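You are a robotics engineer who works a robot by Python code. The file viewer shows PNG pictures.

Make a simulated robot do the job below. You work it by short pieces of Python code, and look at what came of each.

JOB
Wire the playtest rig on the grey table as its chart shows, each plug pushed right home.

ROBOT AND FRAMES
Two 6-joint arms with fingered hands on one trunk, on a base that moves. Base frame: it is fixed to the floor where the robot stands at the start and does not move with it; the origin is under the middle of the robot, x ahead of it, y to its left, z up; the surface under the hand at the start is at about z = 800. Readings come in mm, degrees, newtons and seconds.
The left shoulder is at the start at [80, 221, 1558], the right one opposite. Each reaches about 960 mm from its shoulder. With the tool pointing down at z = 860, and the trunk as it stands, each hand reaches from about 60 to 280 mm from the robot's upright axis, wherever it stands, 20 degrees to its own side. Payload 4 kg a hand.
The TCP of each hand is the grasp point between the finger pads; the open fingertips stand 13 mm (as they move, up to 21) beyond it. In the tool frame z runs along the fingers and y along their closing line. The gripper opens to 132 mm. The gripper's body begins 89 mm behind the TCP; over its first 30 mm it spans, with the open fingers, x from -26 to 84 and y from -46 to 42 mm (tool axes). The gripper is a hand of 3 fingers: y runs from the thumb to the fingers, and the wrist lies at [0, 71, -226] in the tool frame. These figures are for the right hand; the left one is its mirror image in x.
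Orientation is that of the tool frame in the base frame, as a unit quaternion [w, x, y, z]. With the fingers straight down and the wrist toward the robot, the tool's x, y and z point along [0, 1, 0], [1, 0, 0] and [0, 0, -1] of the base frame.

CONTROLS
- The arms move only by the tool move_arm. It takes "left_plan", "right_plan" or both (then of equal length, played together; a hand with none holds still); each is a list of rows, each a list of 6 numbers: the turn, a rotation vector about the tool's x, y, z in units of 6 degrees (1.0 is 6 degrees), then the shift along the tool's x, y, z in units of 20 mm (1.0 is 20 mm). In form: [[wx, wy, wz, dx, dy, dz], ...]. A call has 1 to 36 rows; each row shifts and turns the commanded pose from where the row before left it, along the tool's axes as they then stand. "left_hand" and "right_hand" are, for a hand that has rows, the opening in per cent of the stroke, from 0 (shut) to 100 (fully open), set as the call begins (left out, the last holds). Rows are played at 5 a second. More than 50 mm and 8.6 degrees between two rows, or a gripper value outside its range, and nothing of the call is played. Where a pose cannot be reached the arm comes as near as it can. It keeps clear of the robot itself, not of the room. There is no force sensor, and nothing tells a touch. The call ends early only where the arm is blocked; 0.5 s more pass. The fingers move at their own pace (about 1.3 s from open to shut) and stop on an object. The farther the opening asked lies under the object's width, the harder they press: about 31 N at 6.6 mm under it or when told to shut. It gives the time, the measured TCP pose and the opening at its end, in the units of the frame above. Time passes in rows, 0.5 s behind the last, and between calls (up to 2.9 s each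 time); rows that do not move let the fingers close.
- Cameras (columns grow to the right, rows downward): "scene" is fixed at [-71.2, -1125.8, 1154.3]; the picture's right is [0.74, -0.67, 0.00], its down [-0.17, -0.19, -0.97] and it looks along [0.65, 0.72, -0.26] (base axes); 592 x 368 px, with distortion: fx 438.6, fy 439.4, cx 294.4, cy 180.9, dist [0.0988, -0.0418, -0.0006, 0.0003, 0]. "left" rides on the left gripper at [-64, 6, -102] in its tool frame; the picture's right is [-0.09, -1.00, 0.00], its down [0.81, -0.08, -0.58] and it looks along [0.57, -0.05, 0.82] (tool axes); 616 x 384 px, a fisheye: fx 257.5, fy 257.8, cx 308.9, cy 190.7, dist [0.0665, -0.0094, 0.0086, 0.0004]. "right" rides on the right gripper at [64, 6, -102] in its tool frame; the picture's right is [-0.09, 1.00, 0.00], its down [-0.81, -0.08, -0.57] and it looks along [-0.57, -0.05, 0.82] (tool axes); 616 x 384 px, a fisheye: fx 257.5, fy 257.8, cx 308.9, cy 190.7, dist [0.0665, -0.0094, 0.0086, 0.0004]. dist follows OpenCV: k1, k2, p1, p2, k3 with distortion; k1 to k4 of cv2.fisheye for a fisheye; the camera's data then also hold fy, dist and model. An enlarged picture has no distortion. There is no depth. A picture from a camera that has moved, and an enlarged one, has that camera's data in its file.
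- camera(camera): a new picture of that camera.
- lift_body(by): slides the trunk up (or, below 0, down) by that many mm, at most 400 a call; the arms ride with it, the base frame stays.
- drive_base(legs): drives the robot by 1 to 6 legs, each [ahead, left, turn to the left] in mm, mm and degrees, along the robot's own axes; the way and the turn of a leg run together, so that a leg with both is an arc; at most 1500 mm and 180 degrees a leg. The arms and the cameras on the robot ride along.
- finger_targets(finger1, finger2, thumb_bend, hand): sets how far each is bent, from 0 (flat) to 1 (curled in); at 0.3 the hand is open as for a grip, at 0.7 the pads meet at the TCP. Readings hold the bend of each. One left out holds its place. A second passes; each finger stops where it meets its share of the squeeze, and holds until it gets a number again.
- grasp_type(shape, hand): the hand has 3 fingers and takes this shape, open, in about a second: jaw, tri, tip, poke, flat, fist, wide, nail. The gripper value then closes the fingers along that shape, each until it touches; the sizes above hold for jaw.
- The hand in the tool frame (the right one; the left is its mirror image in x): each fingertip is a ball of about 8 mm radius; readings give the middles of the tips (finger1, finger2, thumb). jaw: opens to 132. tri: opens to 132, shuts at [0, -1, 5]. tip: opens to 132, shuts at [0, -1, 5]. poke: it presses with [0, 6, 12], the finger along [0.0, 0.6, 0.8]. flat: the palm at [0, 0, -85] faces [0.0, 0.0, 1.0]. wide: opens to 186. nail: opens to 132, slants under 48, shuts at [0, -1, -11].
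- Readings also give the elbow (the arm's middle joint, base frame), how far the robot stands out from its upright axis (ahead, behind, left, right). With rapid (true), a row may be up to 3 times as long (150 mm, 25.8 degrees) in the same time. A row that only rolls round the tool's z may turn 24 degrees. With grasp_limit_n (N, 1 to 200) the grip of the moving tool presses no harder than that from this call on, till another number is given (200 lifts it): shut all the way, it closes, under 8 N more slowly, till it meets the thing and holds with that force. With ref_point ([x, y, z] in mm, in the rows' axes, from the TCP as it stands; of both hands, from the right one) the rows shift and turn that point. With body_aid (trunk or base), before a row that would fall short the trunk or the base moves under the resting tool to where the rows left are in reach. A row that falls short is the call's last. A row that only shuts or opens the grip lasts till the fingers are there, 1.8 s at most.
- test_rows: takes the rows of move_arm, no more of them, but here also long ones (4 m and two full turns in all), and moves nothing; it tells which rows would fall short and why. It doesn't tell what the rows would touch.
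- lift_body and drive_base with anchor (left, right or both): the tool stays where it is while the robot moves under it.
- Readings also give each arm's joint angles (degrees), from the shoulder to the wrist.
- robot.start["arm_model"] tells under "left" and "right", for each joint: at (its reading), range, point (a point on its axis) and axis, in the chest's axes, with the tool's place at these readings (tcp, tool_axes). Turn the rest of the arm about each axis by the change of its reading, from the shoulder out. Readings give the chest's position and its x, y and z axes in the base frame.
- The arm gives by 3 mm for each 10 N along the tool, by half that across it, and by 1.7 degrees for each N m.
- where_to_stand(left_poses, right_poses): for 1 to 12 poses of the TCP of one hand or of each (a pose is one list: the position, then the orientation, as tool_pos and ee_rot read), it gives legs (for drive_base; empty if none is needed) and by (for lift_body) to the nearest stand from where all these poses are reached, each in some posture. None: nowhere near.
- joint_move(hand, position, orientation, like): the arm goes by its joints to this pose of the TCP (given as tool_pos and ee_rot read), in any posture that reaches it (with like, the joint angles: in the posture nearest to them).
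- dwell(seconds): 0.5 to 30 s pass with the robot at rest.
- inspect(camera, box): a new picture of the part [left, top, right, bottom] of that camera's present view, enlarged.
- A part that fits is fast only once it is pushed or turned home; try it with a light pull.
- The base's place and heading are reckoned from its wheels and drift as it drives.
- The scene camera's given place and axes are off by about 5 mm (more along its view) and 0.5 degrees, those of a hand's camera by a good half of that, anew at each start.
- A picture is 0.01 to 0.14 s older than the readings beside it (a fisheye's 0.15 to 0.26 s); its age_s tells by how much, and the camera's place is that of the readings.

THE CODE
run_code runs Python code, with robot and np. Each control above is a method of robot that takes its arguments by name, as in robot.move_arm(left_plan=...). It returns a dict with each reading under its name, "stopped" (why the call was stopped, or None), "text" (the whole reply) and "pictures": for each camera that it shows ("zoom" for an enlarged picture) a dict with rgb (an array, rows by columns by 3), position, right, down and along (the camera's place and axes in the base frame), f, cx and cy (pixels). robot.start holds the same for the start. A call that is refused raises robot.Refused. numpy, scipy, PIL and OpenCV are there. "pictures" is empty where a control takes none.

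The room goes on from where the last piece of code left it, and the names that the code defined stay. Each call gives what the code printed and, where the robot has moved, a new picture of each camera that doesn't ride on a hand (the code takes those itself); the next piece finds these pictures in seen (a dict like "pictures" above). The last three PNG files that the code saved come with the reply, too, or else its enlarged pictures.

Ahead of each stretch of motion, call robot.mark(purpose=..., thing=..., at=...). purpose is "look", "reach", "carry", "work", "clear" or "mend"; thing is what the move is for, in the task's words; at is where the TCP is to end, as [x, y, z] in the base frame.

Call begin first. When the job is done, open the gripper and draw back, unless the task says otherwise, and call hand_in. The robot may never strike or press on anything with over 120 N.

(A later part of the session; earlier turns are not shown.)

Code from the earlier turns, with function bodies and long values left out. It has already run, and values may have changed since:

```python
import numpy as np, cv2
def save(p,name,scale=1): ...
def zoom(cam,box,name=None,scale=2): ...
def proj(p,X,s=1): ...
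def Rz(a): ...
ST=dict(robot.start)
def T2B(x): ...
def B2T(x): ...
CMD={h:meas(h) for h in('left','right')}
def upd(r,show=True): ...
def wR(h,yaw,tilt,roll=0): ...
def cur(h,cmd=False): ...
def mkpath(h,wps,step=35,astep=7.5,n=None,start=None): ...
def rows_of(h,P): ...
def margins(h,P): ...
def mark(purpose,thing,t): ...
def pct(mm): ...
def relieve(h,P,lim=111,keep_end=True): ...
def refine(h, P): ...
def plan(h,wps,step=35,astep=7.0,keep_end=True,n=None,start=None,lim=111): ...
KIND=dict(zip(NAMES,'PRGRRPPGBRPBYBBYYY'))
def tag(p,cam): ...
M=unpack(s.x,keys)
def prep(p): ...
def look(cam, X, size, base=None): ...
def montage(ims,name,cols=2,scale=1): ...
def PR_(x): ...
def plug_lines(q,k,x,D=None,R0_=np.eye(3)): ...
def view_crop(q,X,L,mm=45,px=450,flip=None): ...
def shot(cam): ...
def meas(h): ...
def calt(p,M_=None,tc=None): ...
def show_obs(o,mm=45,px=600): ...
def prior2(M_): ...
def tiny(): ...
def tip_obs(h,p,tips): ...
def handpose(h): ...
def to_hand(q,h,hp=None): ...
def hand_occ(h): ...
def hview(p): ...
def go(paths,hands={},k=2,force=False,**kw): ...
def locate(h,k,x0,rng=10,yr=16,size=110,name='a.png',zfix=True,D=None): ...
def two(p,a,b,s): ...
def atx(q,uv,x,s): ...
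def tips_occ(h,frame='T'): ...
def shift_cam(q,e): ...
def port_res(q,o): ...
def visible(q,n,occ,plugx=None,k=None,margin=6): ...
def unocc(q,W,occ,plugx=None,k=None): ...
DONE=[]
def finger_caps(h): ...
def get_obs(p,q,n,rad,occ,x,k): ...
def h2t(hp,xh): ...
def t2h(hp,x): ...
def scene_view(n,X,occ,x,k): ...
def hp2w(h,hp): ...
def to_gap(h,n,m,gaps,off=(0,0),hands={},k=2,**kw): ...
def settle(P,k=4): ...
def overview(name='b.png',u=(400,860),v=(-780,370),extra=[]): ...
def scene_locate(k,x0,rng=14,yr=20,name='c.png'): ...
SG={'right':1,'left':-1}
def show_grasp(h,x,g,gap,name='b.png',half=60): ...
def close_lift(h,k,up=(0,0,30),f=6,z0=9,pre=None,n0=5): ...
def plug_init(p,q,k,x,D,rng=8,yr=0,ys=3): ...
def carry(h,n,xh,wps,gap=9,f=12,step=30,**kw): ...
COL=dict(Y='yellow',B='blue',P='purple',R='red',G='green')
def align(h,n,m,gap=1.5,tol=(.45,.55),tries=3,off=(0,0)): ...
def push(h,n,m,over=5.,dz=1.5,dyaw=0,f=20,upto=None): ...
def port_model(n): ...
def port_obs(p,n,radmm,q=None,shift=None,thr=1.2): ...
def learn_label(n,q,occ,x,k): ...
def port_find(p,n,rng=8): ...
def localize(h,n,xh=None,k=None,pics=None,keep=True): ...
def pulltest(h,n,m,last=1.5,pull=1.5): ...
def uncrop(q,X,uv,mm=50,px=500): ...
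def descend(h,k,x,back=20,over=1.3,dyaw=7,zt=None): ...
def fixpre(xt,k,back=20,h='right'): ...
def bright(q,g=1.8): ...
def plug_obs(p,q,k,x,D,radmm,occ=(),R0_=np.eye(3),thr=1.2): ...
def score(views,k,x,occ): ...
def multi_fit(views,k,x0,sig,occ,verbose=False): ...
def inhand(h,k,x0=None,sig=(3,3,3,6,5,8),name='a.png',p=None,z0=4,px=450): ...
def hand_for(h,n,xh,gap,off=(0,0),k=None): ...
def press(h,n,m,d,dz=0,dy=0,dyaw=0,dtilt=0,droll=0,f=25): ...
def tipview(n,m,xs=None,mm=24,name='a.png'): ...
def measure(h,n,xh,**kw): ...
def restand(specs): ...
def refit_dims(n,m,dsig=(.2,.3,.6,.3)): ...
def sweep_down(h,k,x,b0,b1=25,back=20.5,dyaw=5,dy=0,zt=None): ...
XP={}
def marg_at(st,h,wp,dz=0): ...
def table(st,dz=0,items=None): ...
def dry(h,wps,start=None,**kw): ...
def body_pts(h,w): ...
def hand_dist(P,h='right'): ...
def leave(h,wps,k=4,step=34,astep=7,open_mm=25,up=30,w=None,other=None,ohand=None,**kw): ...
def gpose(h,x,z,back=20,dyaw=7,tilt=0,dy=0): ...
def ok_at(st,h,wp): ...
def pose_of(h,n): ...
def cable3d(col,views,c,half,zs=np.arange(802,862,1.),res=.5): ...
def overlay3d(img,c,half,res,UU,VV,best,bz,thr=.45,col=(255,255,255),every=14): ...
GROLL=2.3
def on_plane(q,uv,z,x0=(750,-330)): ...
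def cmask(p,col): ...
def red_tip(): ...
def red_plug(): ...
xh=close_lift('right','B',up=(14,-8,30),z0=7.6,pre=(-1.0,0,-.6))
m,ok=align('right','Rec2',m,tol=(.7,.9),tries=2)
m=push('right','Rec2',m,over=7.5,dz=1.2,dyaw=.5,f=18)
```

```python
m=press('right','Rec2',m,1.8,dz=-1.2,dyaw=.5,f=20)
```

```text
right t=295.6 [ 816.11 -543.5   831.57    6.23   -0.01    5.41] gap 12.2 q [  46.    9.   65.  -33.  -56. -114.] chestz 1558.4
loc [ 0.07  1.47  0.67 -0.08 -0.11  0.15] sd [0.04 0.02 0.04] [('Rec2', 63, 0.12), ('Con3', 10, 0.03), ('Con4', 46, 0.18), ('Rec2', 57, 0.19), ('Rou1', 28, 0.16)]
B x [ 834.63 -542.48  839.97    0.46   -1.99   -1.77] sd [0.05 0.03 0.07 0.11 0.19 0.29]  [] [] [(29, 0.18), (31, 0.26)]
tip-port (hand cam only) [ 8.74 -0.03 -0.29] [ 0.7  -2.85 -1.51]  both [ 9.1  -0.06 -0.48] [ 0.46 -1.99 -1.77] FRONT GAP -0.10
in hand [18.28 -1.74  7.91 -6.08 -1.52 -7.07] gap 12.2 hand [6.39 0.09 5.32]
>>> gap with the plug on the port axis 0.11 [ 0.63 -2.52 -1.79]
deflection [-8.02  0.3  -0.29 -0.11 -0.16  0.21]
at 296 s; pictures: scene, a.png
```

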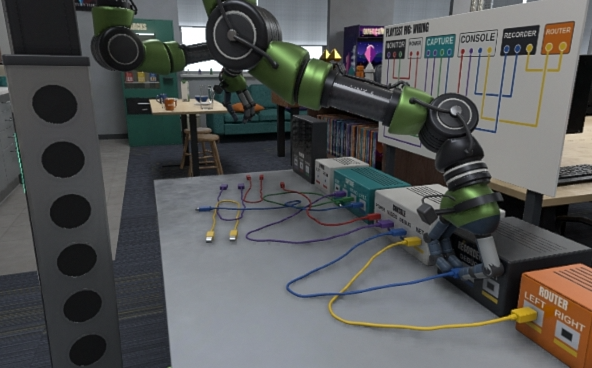

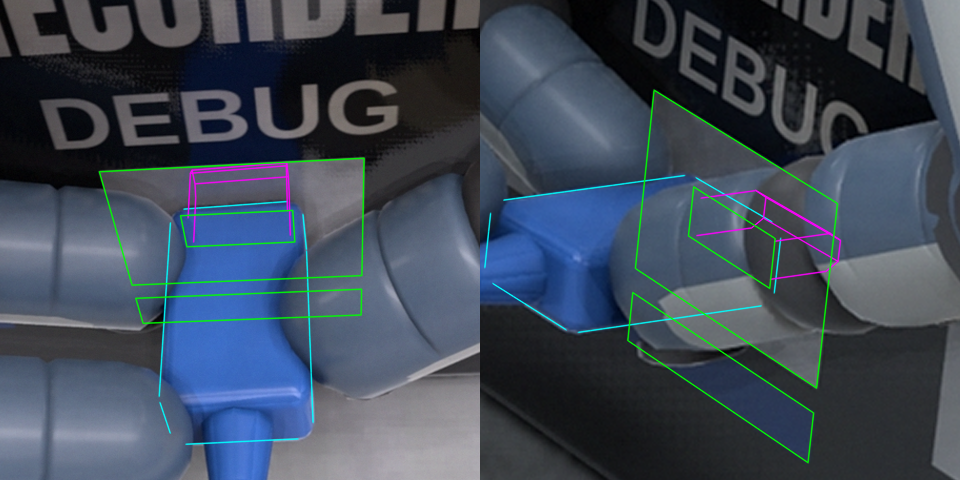

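```python
m=pulltest('right','Rec2',m,last=0,pull=1.5)
ps=overview()
p=tag(zoom('scene',[185,165,385,290]),'scene');save(bright(p,1.3),'c.png',2)
```

```text
right t=297.2 [ 815.46 -542.88  832.48    6.42    0.19    5.15] gap 11.7 q [  46.    8.   66.  -32.  -56. -114.] chestz 1558.0
loc [-0.45  0.66 -0.12 -0.02 -0.14  0.08] sd [0.04 0.02 0.04] [('Rec2', 62, 0.12), ('Con3', 6, 0.09), ('Con4', 51, 0.16), ('Rec2', 55, 0.2), ('Rou1', 28, 0.18)]
B x [ 834.59 -542.5   839.93    0.97   -0.97   -1.4 ] sd [0.05 0.03 0.07 0.09 0.19 0.25]  [] [] [(35, 0.19), (26, 0.16)]
tip-port (hand cam only) [ 8.7   0.01 -0.24] [ 1.18 -2.06 -0.76]  both [ 9.05 -0.01 -0.36] [ 0.97 -0.97 -1.4 ] FRONT GAP -0.06
in hand [19.45 -1.81  7.66 -5.6  -0.79 -6.53] gap 11.7 hand [6.51 0.33 5.11]
>>> gap with the plug on the port axis 0.22 [ 1.15 -1.87 -0.86]
deflection [ 0.33 -0.17  0.12  0.01  0.08  0.01]
at 297 s; pictures: scene, a.png, b.png, c.png
```

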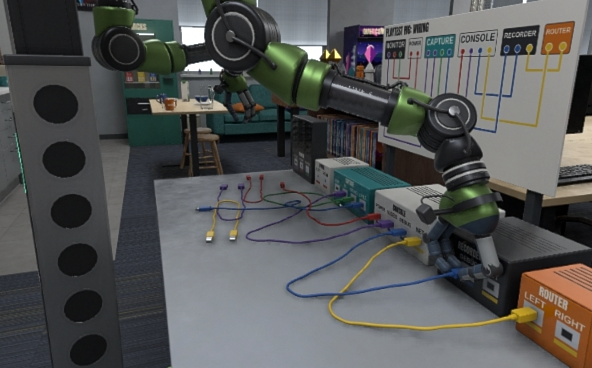

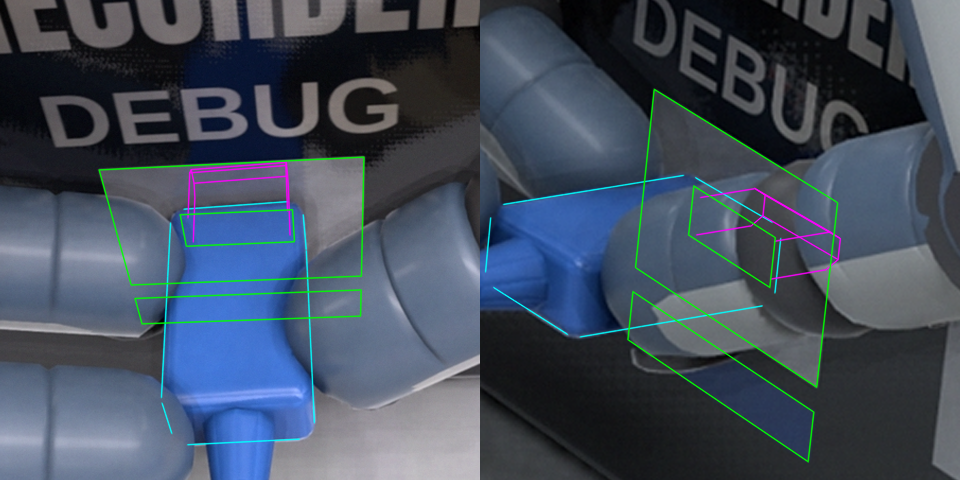

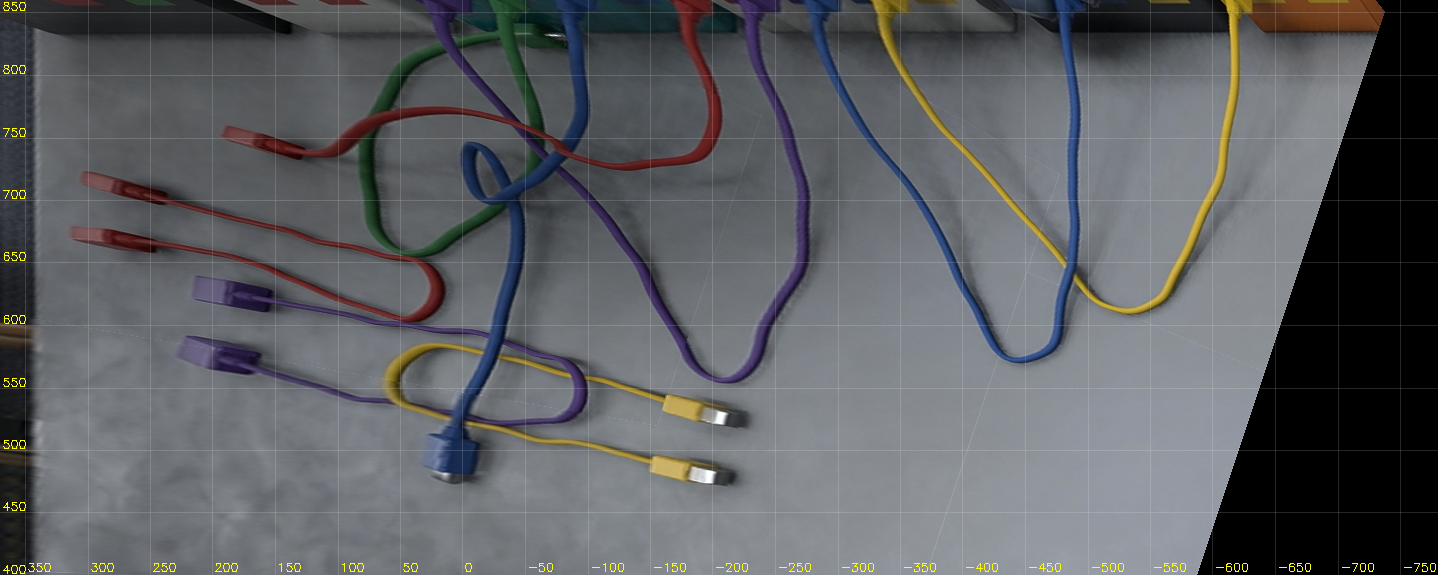

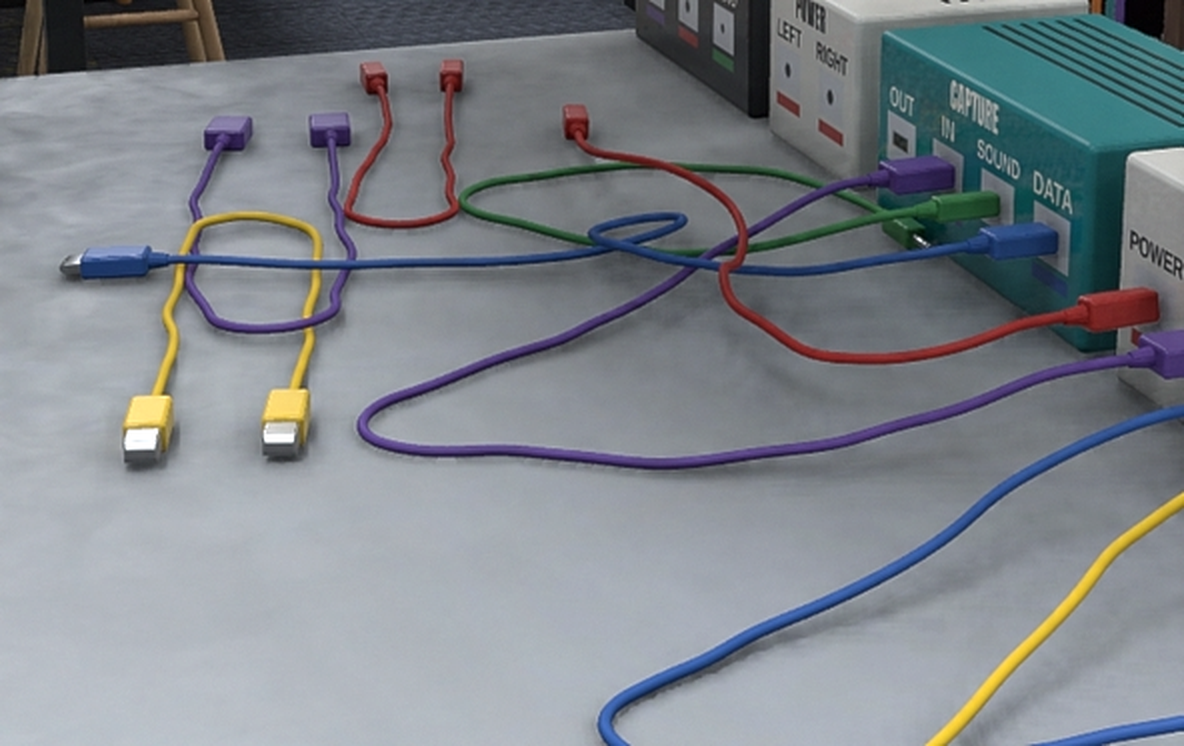

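```python
DONE.append('Rec2');ANG=np.zeros(3)
XP['R2a']=scene_locate('R',XP['R2a'][[0,1,3]],rng=6,yr=8,name=None);XP['B1b']=scene_locate('B',XP['B1b'][[0,1,3]],rng=6,yr=8,name=None)
GTILT=0
def gpose(h,x,z,back=20,dyaw=7,tilt=None,dy=0):
    d=Rz(x[3]);c=x[:3]-d[:,0]*back+d[:,1]*dy;return np.array([c[0],c[1],z,x[3]+SG[h]*dyaw,GTILT if tilt is None else tilt,SG[h]*GROLL])
gR=gpose('right',XP['B1b'],826,19,3.5)
GROLL=3.5;gL=gpose('left',XP['R2a'],826,18.3,3.5,tilt=6);GROLL=2.3
wR_=[[740,-480,885,15,0,3],[620,-250,890,70,0,2],[525,-45,862,148,0,2],gR]
print(gL,gR,B2T(T2B(gL[:3])+wR('left',*gL[3:])@[0,71,-226]))
PLft=plan('left',[[715,200,900,60,10,-3],gL],start=cur('left',True));print(robot.test_rows(left_plan=rows_of('left',PLft))['text'])
print(dry('right',wR_))
print({k:v for k,v in M.items() if k not in('pn','stand')})
```

```text
R x [745.42 159.77 806.51  76.27  -0.31   0.8 ] sd [0.36 1.19 0.29 0.31 0.66 0.63]  [] [] [(50, 0.12)]
B x [482.9    2.76 805.5  161.94  -2.44   2.13] sd [0.15 0.93 0.3  1.22 0.44 0.47]  [] [] [(53, 0.22)]
[741.07 142.   826.    72.77   6.    -3.5 ] [500.96  -3.14 826.   165.44   0.     2.3 ] [ 788.66  102.5  1054.68]
left 10 rows; margins [19, 16, 10, 6, 4, 4, 4, 4, 4, 7, 9]
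every row is in reach
left fingertips at the last pose, as now bent (base frame): [[746.0, -197.0, 823.0], [761.0, -179.0, 825.0], [715.0, -155.0, 822.0]]
right hand would fall short: row 6, 7, 8, 9, 10, 11, 12, 13, 20, 21, 22, 23 (row 6: the arm would meet the robot's body; short by 23.0 mm and 5.0 degrees; another posture of the arm reaches the last pose; with body_aid the robot looks for a place from which the rows are in reach)
right fingertips at the last pose, as now bent (base frame): [[460.0, -228.0, 838.0], [442.0, -213.0, 838.0], [468.0, -199.0, 839.0]]
{'he': {'left': array([ 1.28,  2.86,  3.19, -0.04,  0.1 , -0.2 ]), 'right': array([ 0.99,  3.17, -2.35,  0.09,  0.21, -0.07]), 'scene': array([-8.03, -0.26, -2.48, -0.18,  0.02,  0.02])}, 'box': {'Mon': array([832.89, 235.86,   0.18]), 'Pow': array([833.28,  61.81,   0.11]), 'Cap': array([ 833.67, -117.87,    0.11]), 'Con': array([ 834.12, -342.52,    0.14]), 'Rec': array([ 834.53, -542.36,    0.14]), 'Rou': array([ 834.86, -687.25,    0.08])}, 'pitch': array([54.41, 53.92, 47.91, 47.94, 48.03, 48.01]), 'zp': array([840.13]), 'dim': array([ 0.1 ,  0.06, -0.12,  0.07,  0.  ])}
at 297 s; pictures: scene, 1062_zoom.png, 1063_zoom.png
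```

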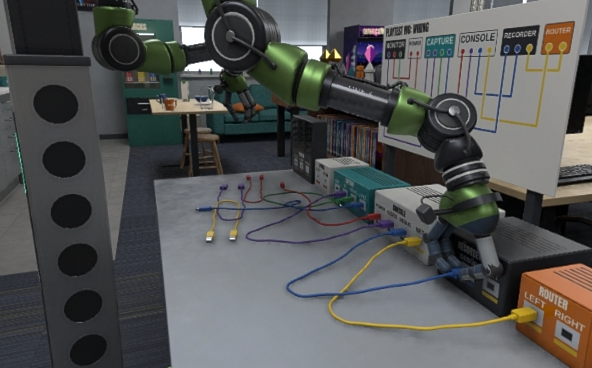

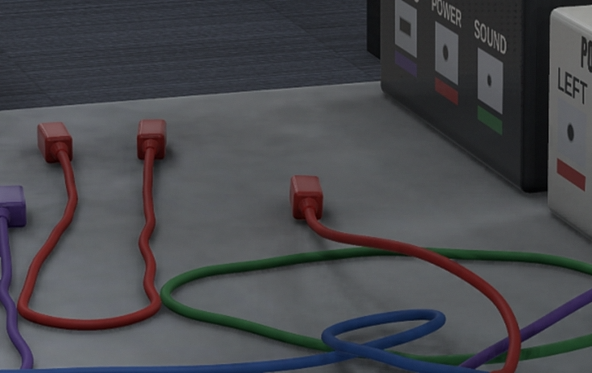

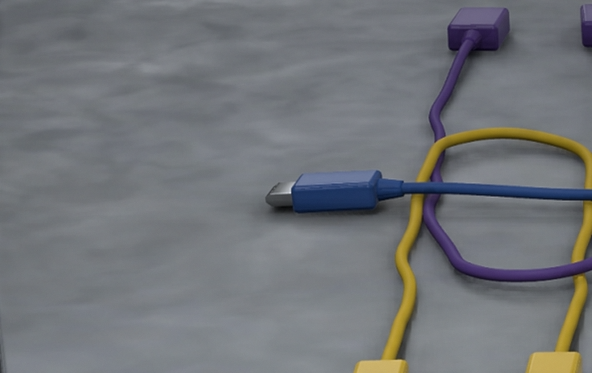

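```python
for wps in ([[750,-480,875,5,0,3],[720,-250,880,20,0,2],[640,-60,875,80,0,2],[540,0,855,140,0,2],gR],
            [[750,-480,875,5,0,3],[720,-250,880,20,0,2],[640,-60,875,80,0,2],[540,0,840,140,0,2],gR-[0,0,28,0,0,0]]):
    P=refine('right',relieve('right',mkpath('right',wps,45,8.2,None,cur('right',True)),111,True));print(len(P),dry('right',wps))
    for i,(w,(q,mg,d)) in enumerate(zip(P,margins('right',P))):
        if i>len(P)-10: print(i,np.round(w),np.round(q),round(mg),round(d))
tiny()
```

```text
28 every row is in reach
right fingertips at the last pose, as now bent (base frame): [[460.0, -228.0, 839.0], [442.0, -213.0, 839.0], [468.0, -199.0, 840.0]]
19 [594. -21. 869. 108.   0.   2.] [ -58.  -19.  100.  -35.  -61. -115.] 47 521
20 [580. -12. 866. 116.   0.   2.] [ -60.  -19.  100.  -33.  -58. -120.] 47 522
21 [566.  -6. 863. 124.   0.   2.] [ -62.  -19.   99.  -31.  -54. -126.] 45 523
22 [552.  -1. 859. 132.   0.   2.] [ -64.  -20.   99.  -28.  -50. -132.] 40 524
23 [539.  -0. 855. 140.   0.   2.] [ -66.  -21.   99.  -24.  -46. -139.] 33 525
24 [527.  -0. 848. 148.   0.   2.] [ -67.  -21.   98.  -20.  -43. -148.] 24 529
25 [514.  -1. 838. 157.   0.   2.] [ -68.  -21.   96.  -14.  -39. -157.] 15 536
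26 [505.  -2. 830. 163.   0.   2.] [ -68.  -21.   95.  -10.  -37. -165.] 7 542
27 [501.  -3. 826. 165.   0.   2.] [ -68.  -21.   94.   -7.  -36. -169.] 3 544
28 every row is in reach
right fingertips at the last pose, as now bent (base frame): [[460.0, -228.0, 810.0], [442.0, -212.0, 810.0], [468.0, -199.0, 811.0]]
19 [594. -21. 864. 108.   0.   2.] [ -58.  -19.   99.  -35.  -61. -114.] 47 524
20 [580. -12. 859. 116.   0.   2.] [ -60.  -19.   98.  -33.  -57. -119.] 47 528
21 [566.  -6. 853. 124.   0.   2.] [ -62.  -19.   97.  -31.  -53. -125.] 45 531
22 [552.  -1. 847. 132.   0.   2.] [ -64.  -19.   96.  -29.  -48. -131.] 41 535
23 [539.  -0. 840. 140.   0.   2.] [ -66.  -20.   95.  -25.  -44. -138.] 34 539
24 [527.  -0. 829. 148.   0.   2.] [ -67.  -20.   94.  -21.  -40. -146.] 26 546
25 [514.  -1. 815. 157.   0.   2.] [ -68.  -20.   91.  -16.  -35. -155.] 17 556
26 [505.  -2. 804. 163.   0.   2.] [ -68.  -20.   89.  -11.  -32. -164.] 8 566
27 [501.  -3. 798. 165.   0.   2.] [ -68.  -20.   88.   -8.  -31. -168.] 4 570
at 297 s; pictures: scene, t.png
```

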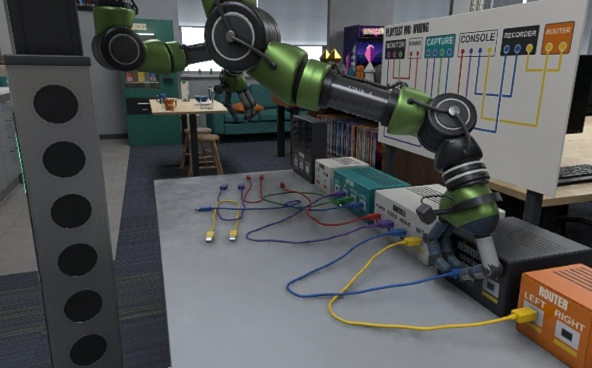

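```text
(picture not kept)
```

```python
mark('reach','red plug',gL)
upd(robot.grasp_type(shape='nail',hand='left'));CMD['left']=meas('left')
wR_=[[750,-480,875,5,0,3],[720,-250,880,20,0,2],[640,-60,875,80,0,2],[540,0,855,140,0,2],gR]
PLft=plan('left',[[715,200,900,60,10,-3],gL],start=cur('left',True),n=18)
leave('right',wR_,open_mm=26,w=15.75,step=38,astep=7.5,other={'left':PLft},ohand={'left':pct(22)})
x,im=locate('left','R',XP['R2a'],6,8);GROLL=3.5;GTILT=6;show_grasp('left',x,gpose('left',x,800,18.3,3.5),22);print(ST['left_fingertips'])
save(shot('left'),'c.png',2)
```

```text
left 18 rows; margins [19, 17, 14, 11, 9, 6, 4, 4, 4, 4, 4, 4, 4, 4, 4, 4, 6, 8, 8]
right 31 rows; margins [54, 54, 52, 50, 48, 45, 42, 39, 36, 33, 31, 29, 29, 30, 31, 33, 36, 38, 41, 44, 47, 47, 47, 47, 45, 43, 37, 30, 23, 14, 7, 3]
right t=307.1 [504.03  -1.2  826.08 165.13   0.3    2.2 ] gap 26.4 q [ -69.  -21.   94.   -8.  -35. -168.] chestz 1557.4
left t=307.1 [739.83 143.13 827.2   72.66   6.03  -3.23] gap 22.0 q [ -21.   13.   58.  -11. -107.   -8.] chestz 1557.4
R x [747.33 159.55 805.94  76.26  -0.57   3.23] sd [0.06 0.19 0.24 0.09 0.61 0.27]  [] [] [(66, 0.14)]
[[-11.0, 18.9, -10.6], [11.4, 18.2, -11.1], [0.9, -19.9, -11.3]]
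at 307 s; pictures: scene, a.png, b.png, c.png
```

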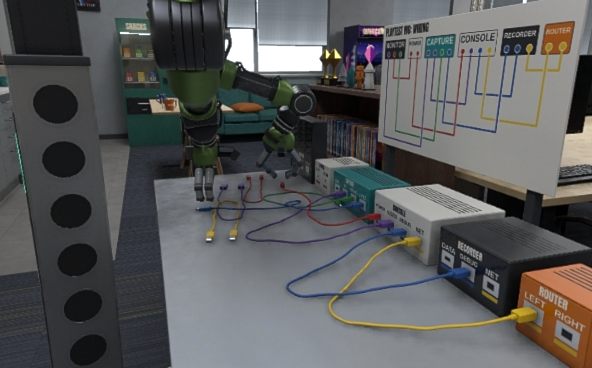

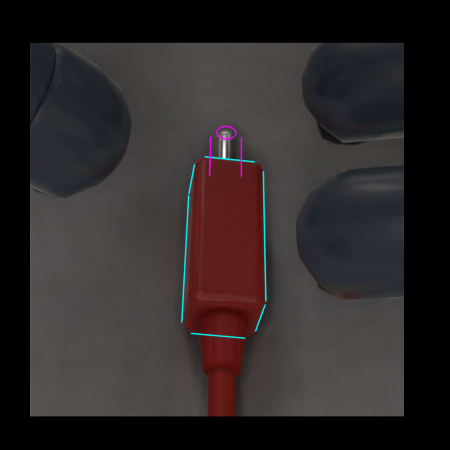

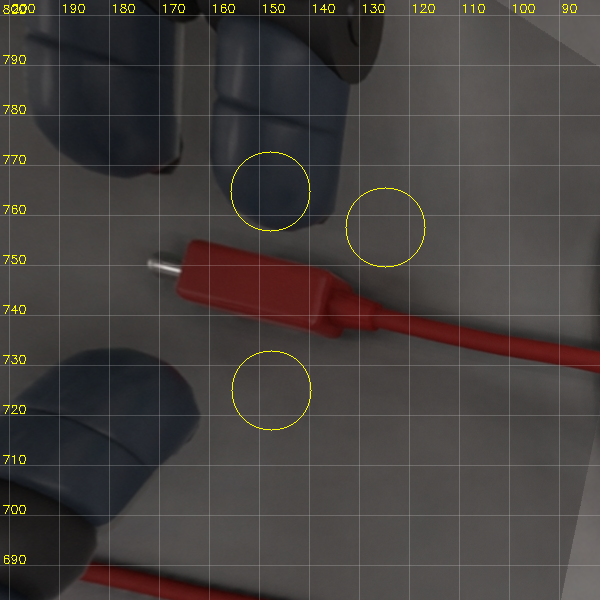

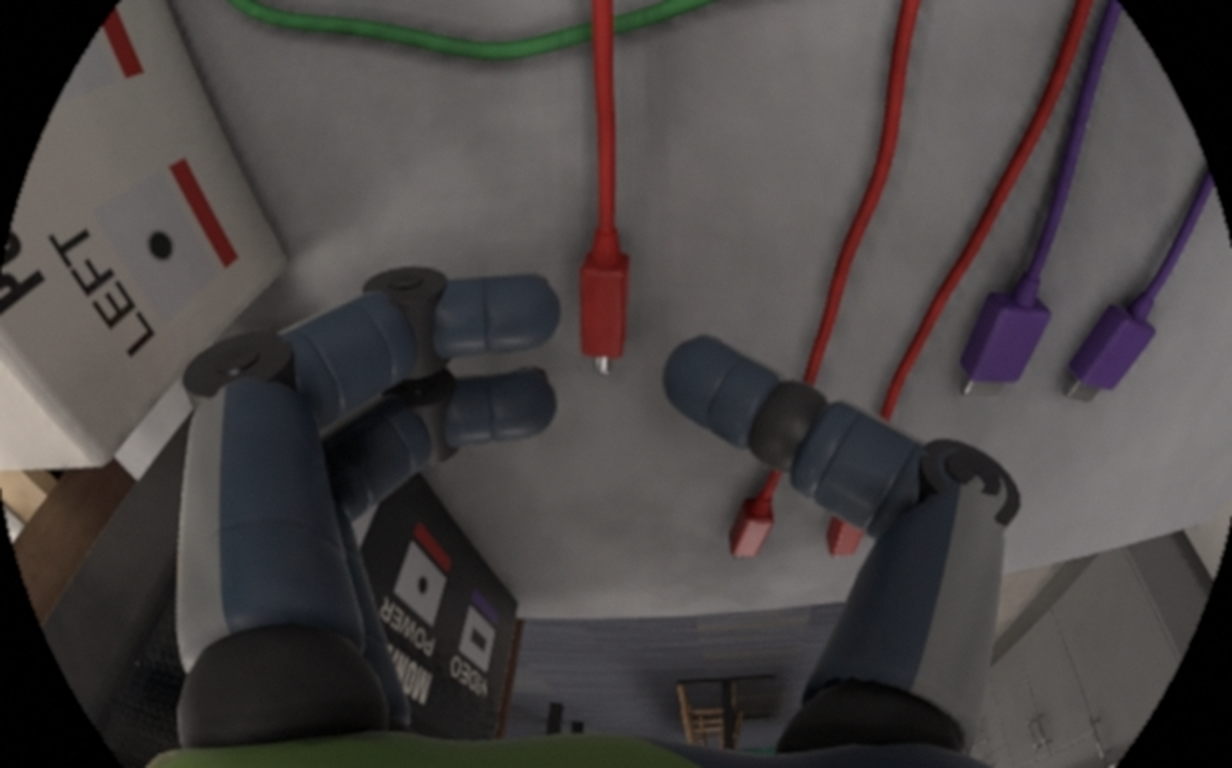

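```python
def tipcheck(h,name='a.png'):
    P_,Hm=handpose(h);p=look(h,P_+Hm@[0,0,11],200);q=hview(p);im=np.ascontiguousarray(bright(p,2.2)['rgb']).astype(np.uint8);im=cv2.resize(im,None,fx=1.5,fy=1.5)
    for a,b,r in hand_occ(h):
        uv=proj(q,a)[0];d=np.linalg.norm(a-q['position']);cv2.circle(im,(int(uv[0]*1.5),int(uv[1]*1.5)),int(1.5*q['f']*8.2/d),(255,255,0),1)
    return im
montage([tipcheck('left'),tipcheck('right')],'a.png',2)
p=tag(zoom('scene',[240,70,380,200]),'scene');save(bright(p,1.6),'b.png',2.2)
```

```text
at 307 s; pictures: a.png, b.png
```

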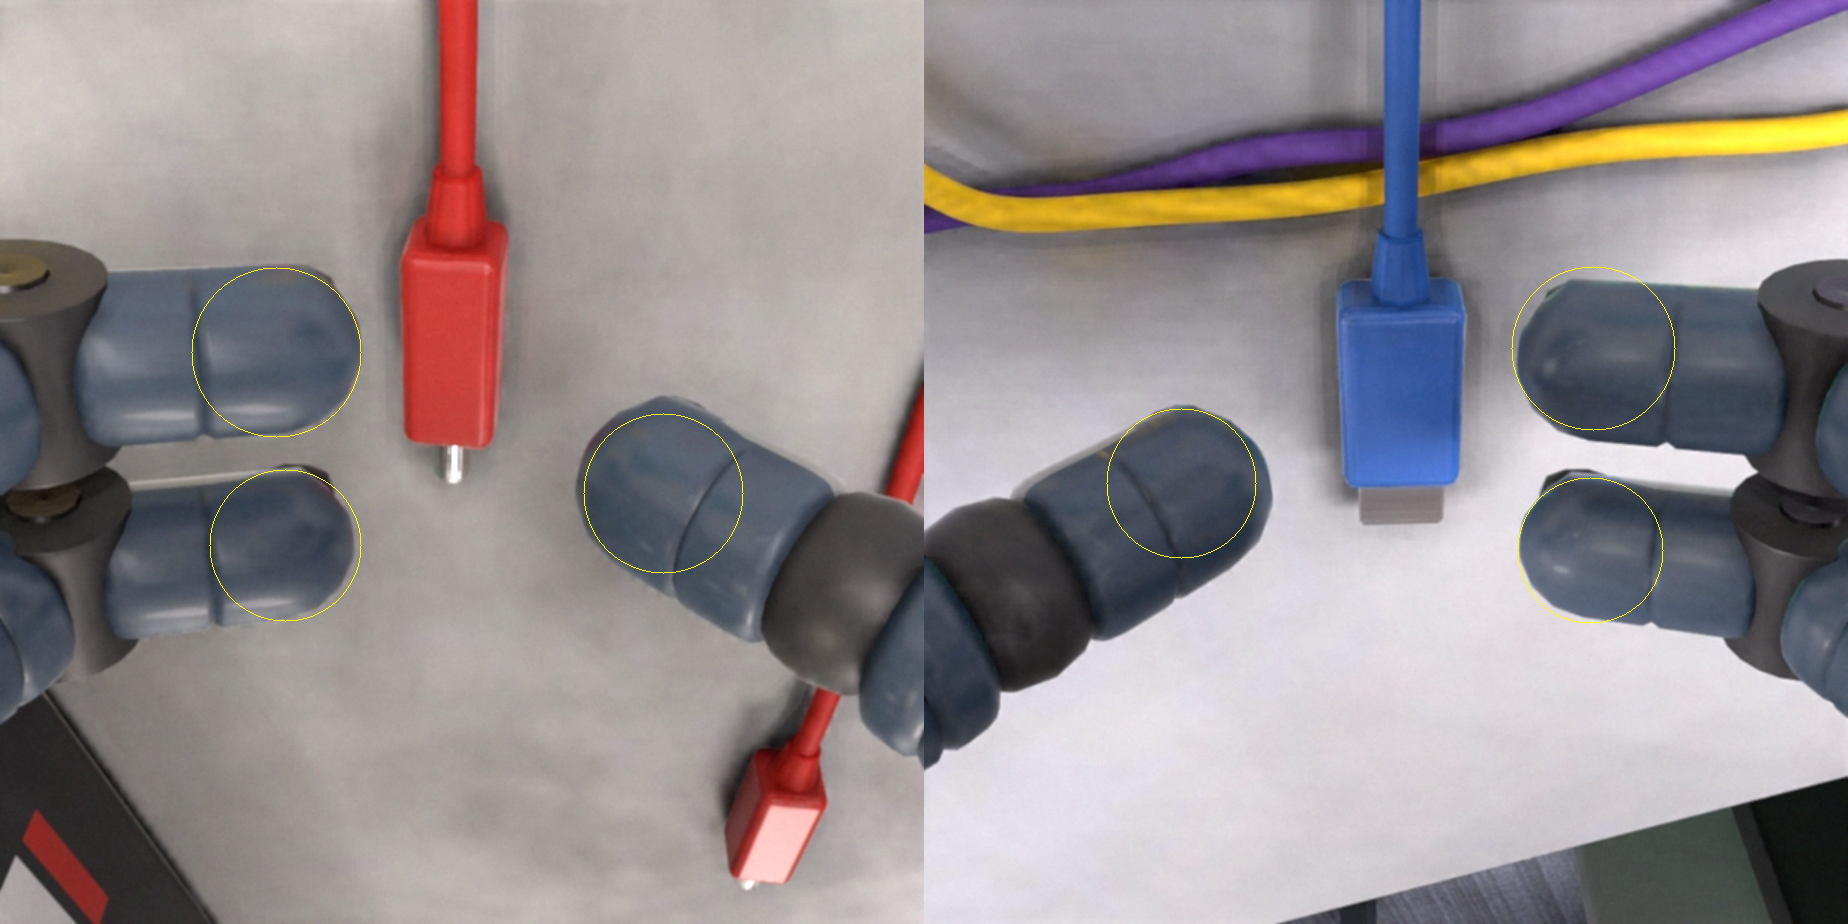

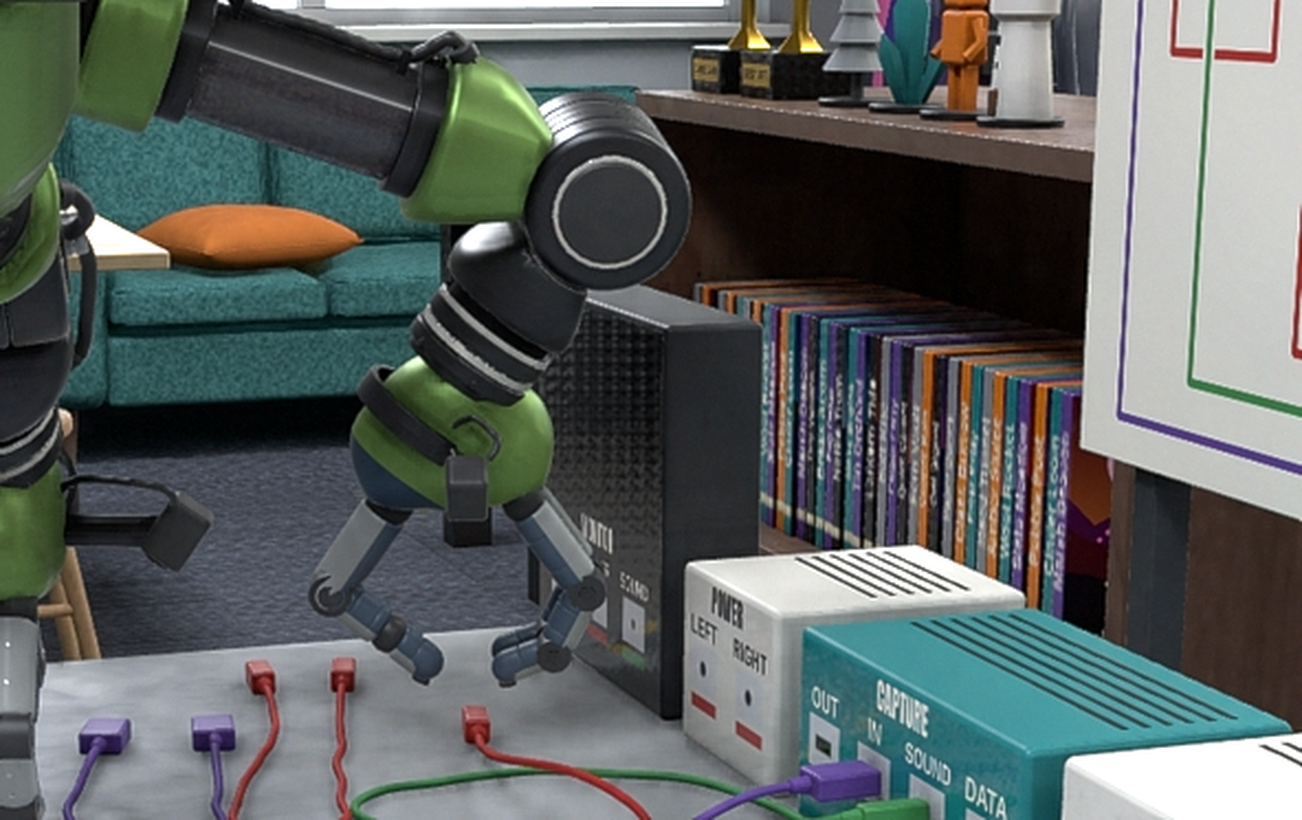

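```python
GROLL=3.0;GTILT=6
xt=descend('left','R',x,18.3,over=.6,dyaw=3.5);print(xt,cur('left'),cur('left',True))
p=look('scene',x[:3]+[0,-10,10],60);save(bright(p,1.7),'b.png',2)
```

```text
left 4 rows; margins [8, 9, 12, 14, 15]
left t=308.9 [743.05 141.21 797.97  72.69   5.93  -3.08] gap 22.6 q [ -21.   17.   47.  -11. -100.   -6.] chestz 1557.7
[61] [18.49  0.87  5.73  3.69 -6.7   7.02]
table in hand -0.12479402185249011 [[-11.0, 18.9, -10.6], [11.4, 18.2, -11.1], [0.1, -19.5, -12.4]]
[18.49  0.87  5.73  3.69 -6.7   7.02] [743.05 141.21 797.97  72.69   5.93  -3.08] [742.98 141.77 796.84  72.76   6.    -3.  ]
at 309 s; pictures: scene, c.png, b.png
```

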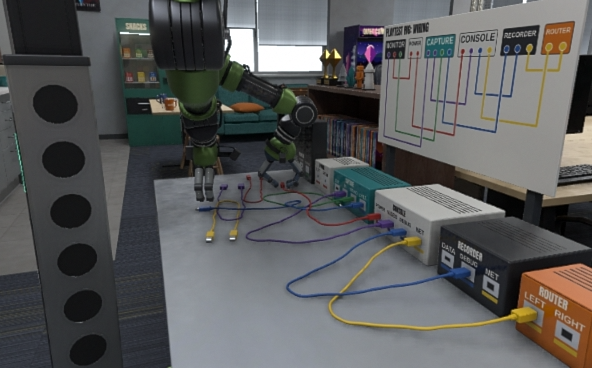

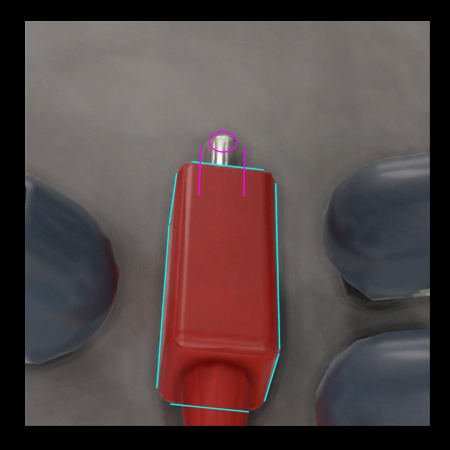

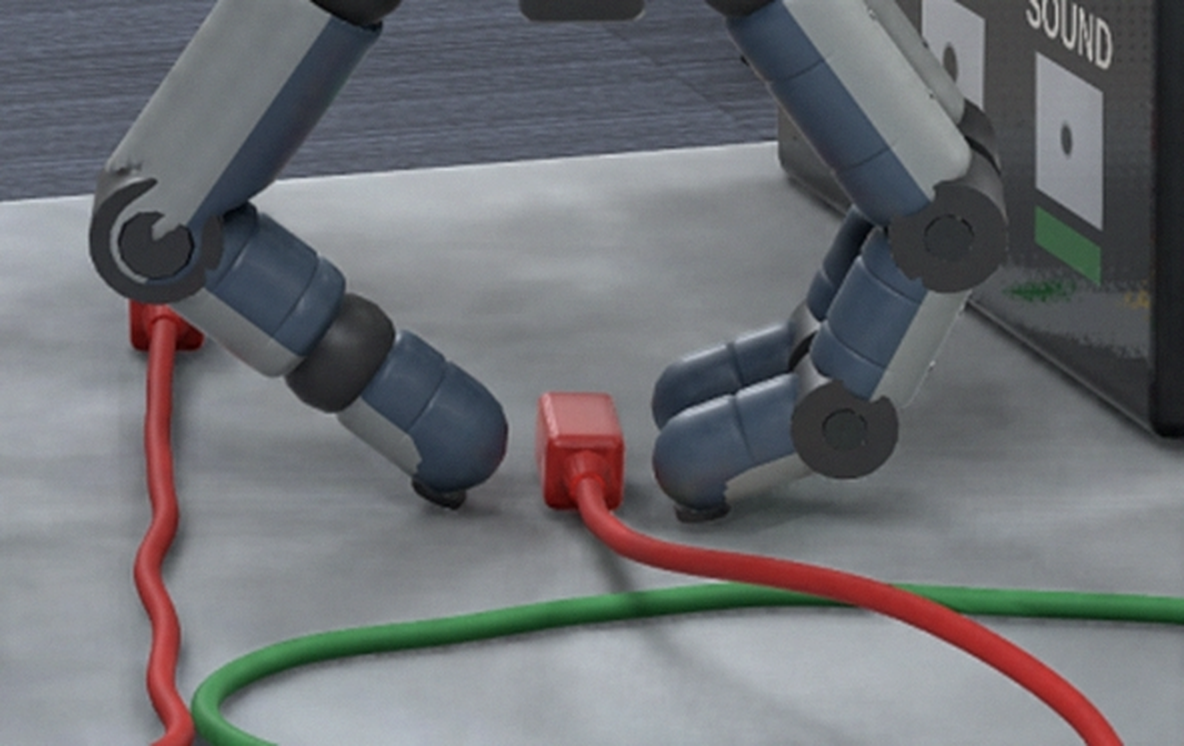

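```python
GROLL=2.3;GTILT=0
xh=close_lift('left','R',up=(-4,-6,34),z0=6.3,pre=(0,0,-.6));print(xh,ST['left_finger_gap'])
p=look('scene',cur('left')[:3]+[0,0,8],60);save(bright(p,1.7),'b.png',2)
```

```text
left t=312.4 [738.45 133.64 829.84  72.6    6.06  -3.26] gap 9.7 q [ -22.   13.   59.  -11. -108.   -7.] chestz 1558.2
[[-12.8, 11.7, -11.5], [12.0, 12.1, -11.3], [-0.6, -12.5, -12.7]]
[35, 34, 27, 27, 25, 24, 22] [17.81  0.96  7.4   3.77 -2.45  1.64]
[17.81  0.96  7.4   3.77 -2.45  1.64] 9.7
at 312 s; pictures: scene, a.png, b.png
```

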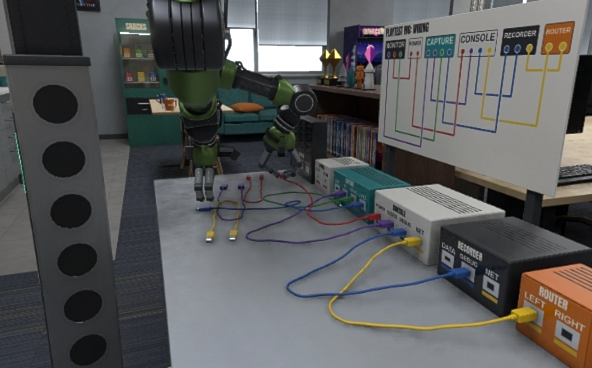

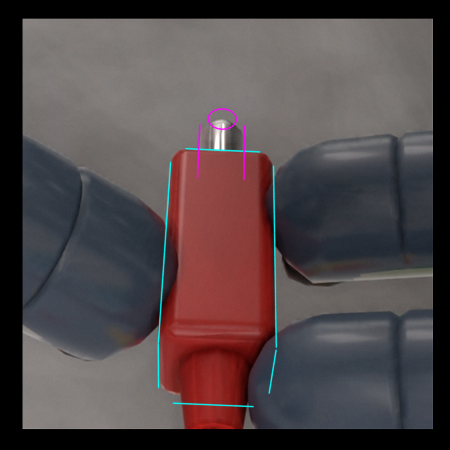

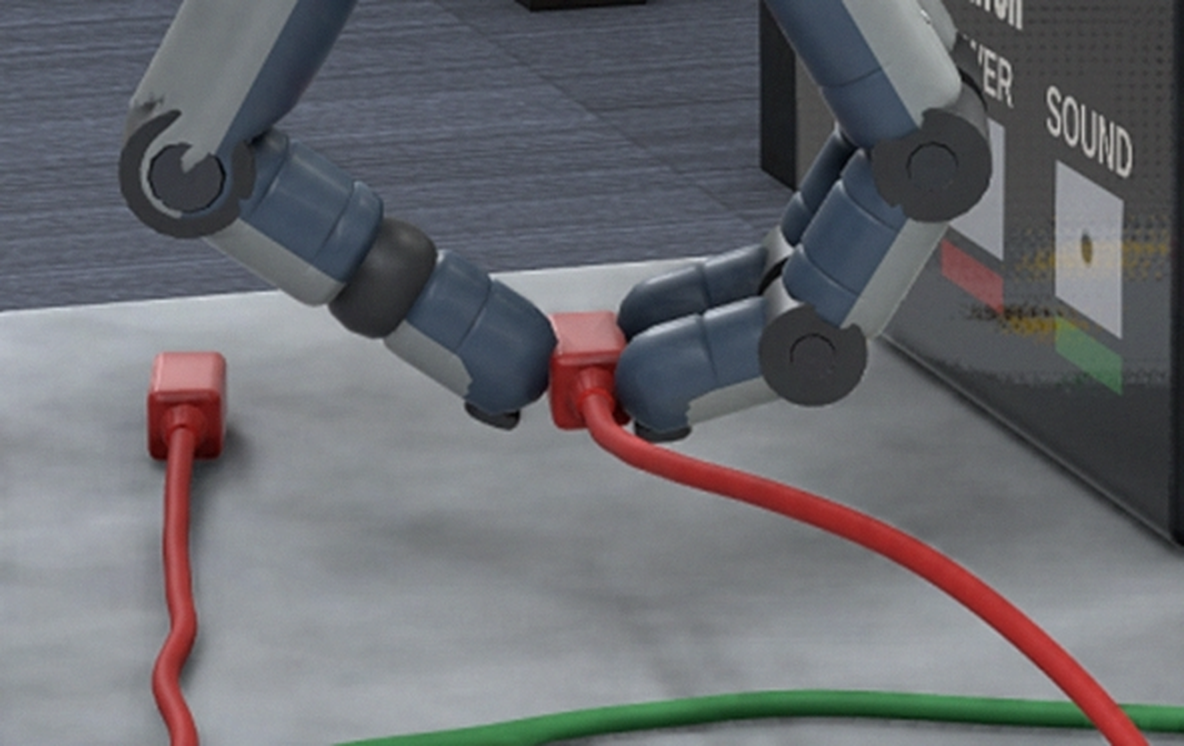

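```python
xh=np.array([18.3,.96,6.6,3.7,-4.5,2.5]);ANG=np.array([-1.5,0,0]);KEEP=True
def carry(h,n,xh,wps,gap=9,f=12,step=30,**kw):
    pre=hand_for(h,n,xh,gap);P=plan(h,list(wps)+[hand_for(h,n,xh,gap+28)+[0,0,6,0,0,0],pre],step=step,astep=6.5)
    mark('carry',COL[KIND[n]]+' plug',pre)
    go({h:P},{h:0},grasp_limit_n=f,**kw)
    if not KEEP: xh=inhand(h,KIND[n],xh,name=None,z0=xh[2])[0]
    return measure(h,n,xh)
m=carry('left','Pow2',xh,[[738,85,850,38,6,-3]],gap=11,f=10,k=4)
```

```text
left 15 rows; margins [7, 7, 7, 7, 7, 8, 10, 11, 14, 16, 18, 21, 25, 29, 31, 33]
left t=316.4 [795.13  36.59 831.03  -4.65   4.71  -2.56] gap 8.9 q [-37.  16.  55. -37. -82. -61.] chestz 1558.2
loc [-1.63  0.95  1.83  0.12  0.17 -0.04] sd [0.1  0.04 0.08] [('Pow1', 7, 0.31), ('Pow2', 43, 0.24), ('Mon3', 42, 0.04), ('Pow1', 7, 0.3), ('Pow2', 27, 0.14)]
label points 50
R x [812.42  38.03 840.52   1.31  -0.14   2.7 ] sd [0.23 0.02 0.18 0.1  0.67 0.39]  [] [] [(32, 0.24), (2, 2.4)]
tip-port (hand cam only) [-11.43   3.42   0.65] [ 1.23 -0.54  2.  ]  both [-10.92   3.43   0.36] [ 1.31 -0.14  2.7 ] FRONT GAP 20.91
in hand [19.37  1.69  6.2   6.01 -4.4   5.62] gap 8.9 hand [-4.68  4.54 -2.46]
at 317 s; pictures: scene, a.png
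```

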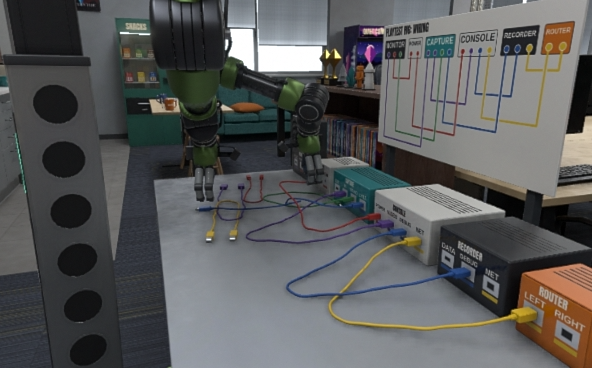

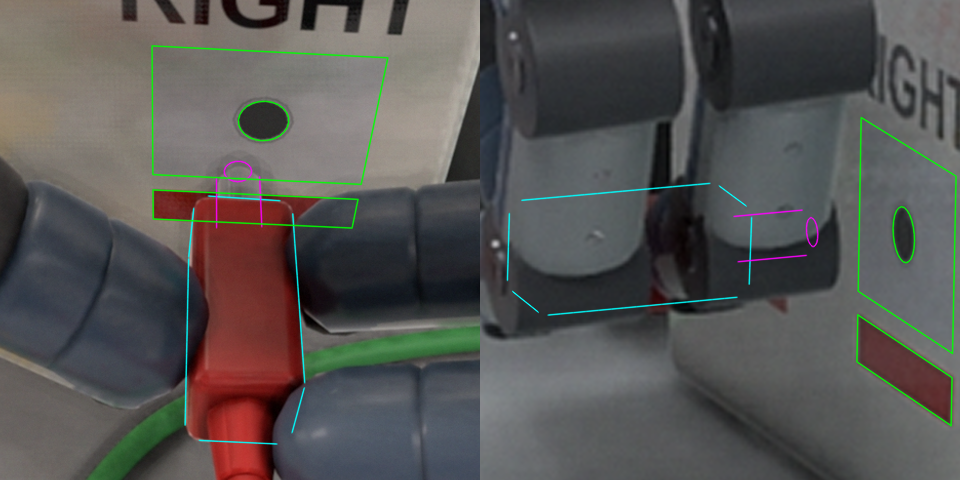

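```python
def axis_lines(q,x,L=(-48,10)):
    a=x[:3]+PR_(x)[:,0]*L[0];b=x[:3]+PR_(x)[:,0]*L[1];return a,b
def sleeve(m,k,name='b.png',xs=None):
    x=m['x'] if xs is None else xs;ims=[]
    for q,g in((m['qs'],2.),(m['q1'],2.)):
        c=x[:3]-PR_(x)[:,0]*22;im=np.ascontiguousarray(view_crop(bright(q,g),c,plug_lines(q,k,x),70,600,flip=False)).copy()
        uv=proj(q,c)[0];s=600/(70*q['f']/np.linalg.norm(c-q['position']))
        for d in (-45,-40,-35,-30): cv2.circle(im,tuple(int(round(a)) for a in (proj(q,x[:3]+PR_(x)[:,0]*d)[0]-uv)*s+300),2,(255,255,0),-1)
        ims.append(im)
    montage(ims,name,2)
sleeve(m,'R')
```

```text
at 317 s; pictures: b.png
```

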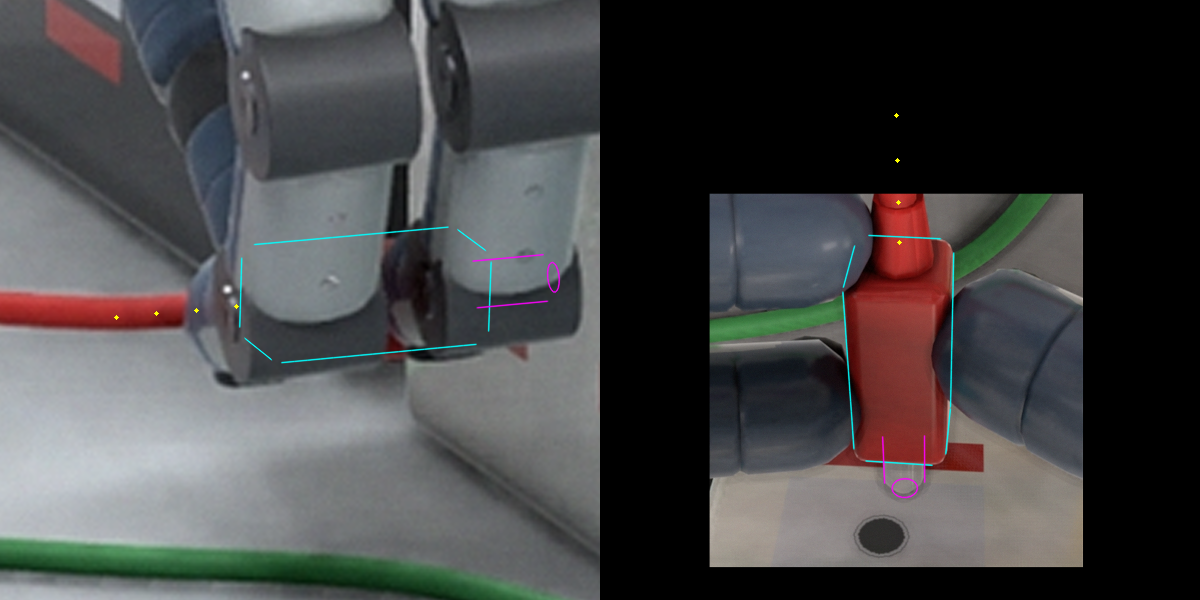

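```python
m['xh'][2]-=.3;m['xh'][0]+=.2;m['xh'][4]-=.6
ANG=np.array([-1.,0,1.5]); m,ok=align('left','Pow2',m,gap=2.,tol=(.6,.9),tries=2); print(ok,cur('left'));sleeve(m,'R')
```

```text
left t=318.0 [803.85  35.79 831.66  -6.77   5.38  -3.35] gap 8.4 q [-36.  17.  54. -37. -80. -62.] chestz 1558.2
loc [-1.79  0.15  1.29  0.13  0.09 -0.08] sd [0.07 0.02 0.06] [('Pow2', 77, 0.17), ('Mon3', 22, 0.06), ('Pow2', 59, 0.3)]
R x [821.05  36.   839.89  -0.27  -0.39   3.99] sd [0.12 0.04 0.11 0.13 0.42 0.48]  [] [] [(24, 0.37), (4, 0.16)]
tip-port (hand cam only) [-2.93  1.07  0.38] [-0.36 -0.11  2.65]  both [-2.29  1.1  -0.31] [-0.27 -0.39  3.99] FRONT GAP 12.28
in hand [19.43  1.91  5.28  6.62 -5.26  7.8 ] gap 8.4 hand [-6.85  5.27 -3.23]
left t=319.2 [805.27  34.06 832.7   -7.41   5.98  -5.86] gap 8.4 q [-35.  16.  56. -35. -78. -64.] chestz 1558.3
loc [-1.94  0.83  0.41  0.19 -0.07  0.02] sd [0.06 0.02 0.05] [('Pow2', 64, 0.21), ('Mon3', 16, 0.24), ('Pow2', 51, 0.23), ('Cap3', 11, 0.27)]
R x [822.13  35.1  840.25  -0.82  -0.42   1.18] sd [0.07 0.03 0.09 0.09 0.3  0.24]  [] [] [(31, 0.25), (17, 0.43)]
tip-port (hand cam only) [-1.09  0.12  0.03] [-0.73 -0.1   1.33]  both [-1.2   0.11  0.04] [-0.82 -0.42  1.18] FRONT GAP 11.20
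in hand [19.28  1.9   5.38  6.62 -5.75  7.5 ] gap 8.4 hand [-7.4   6.02 -5.66]
True [805.27  34.06 832.7   -7.41   5.98  -5.86]
at 319 s; pictures: scene, a.png, b.png
```

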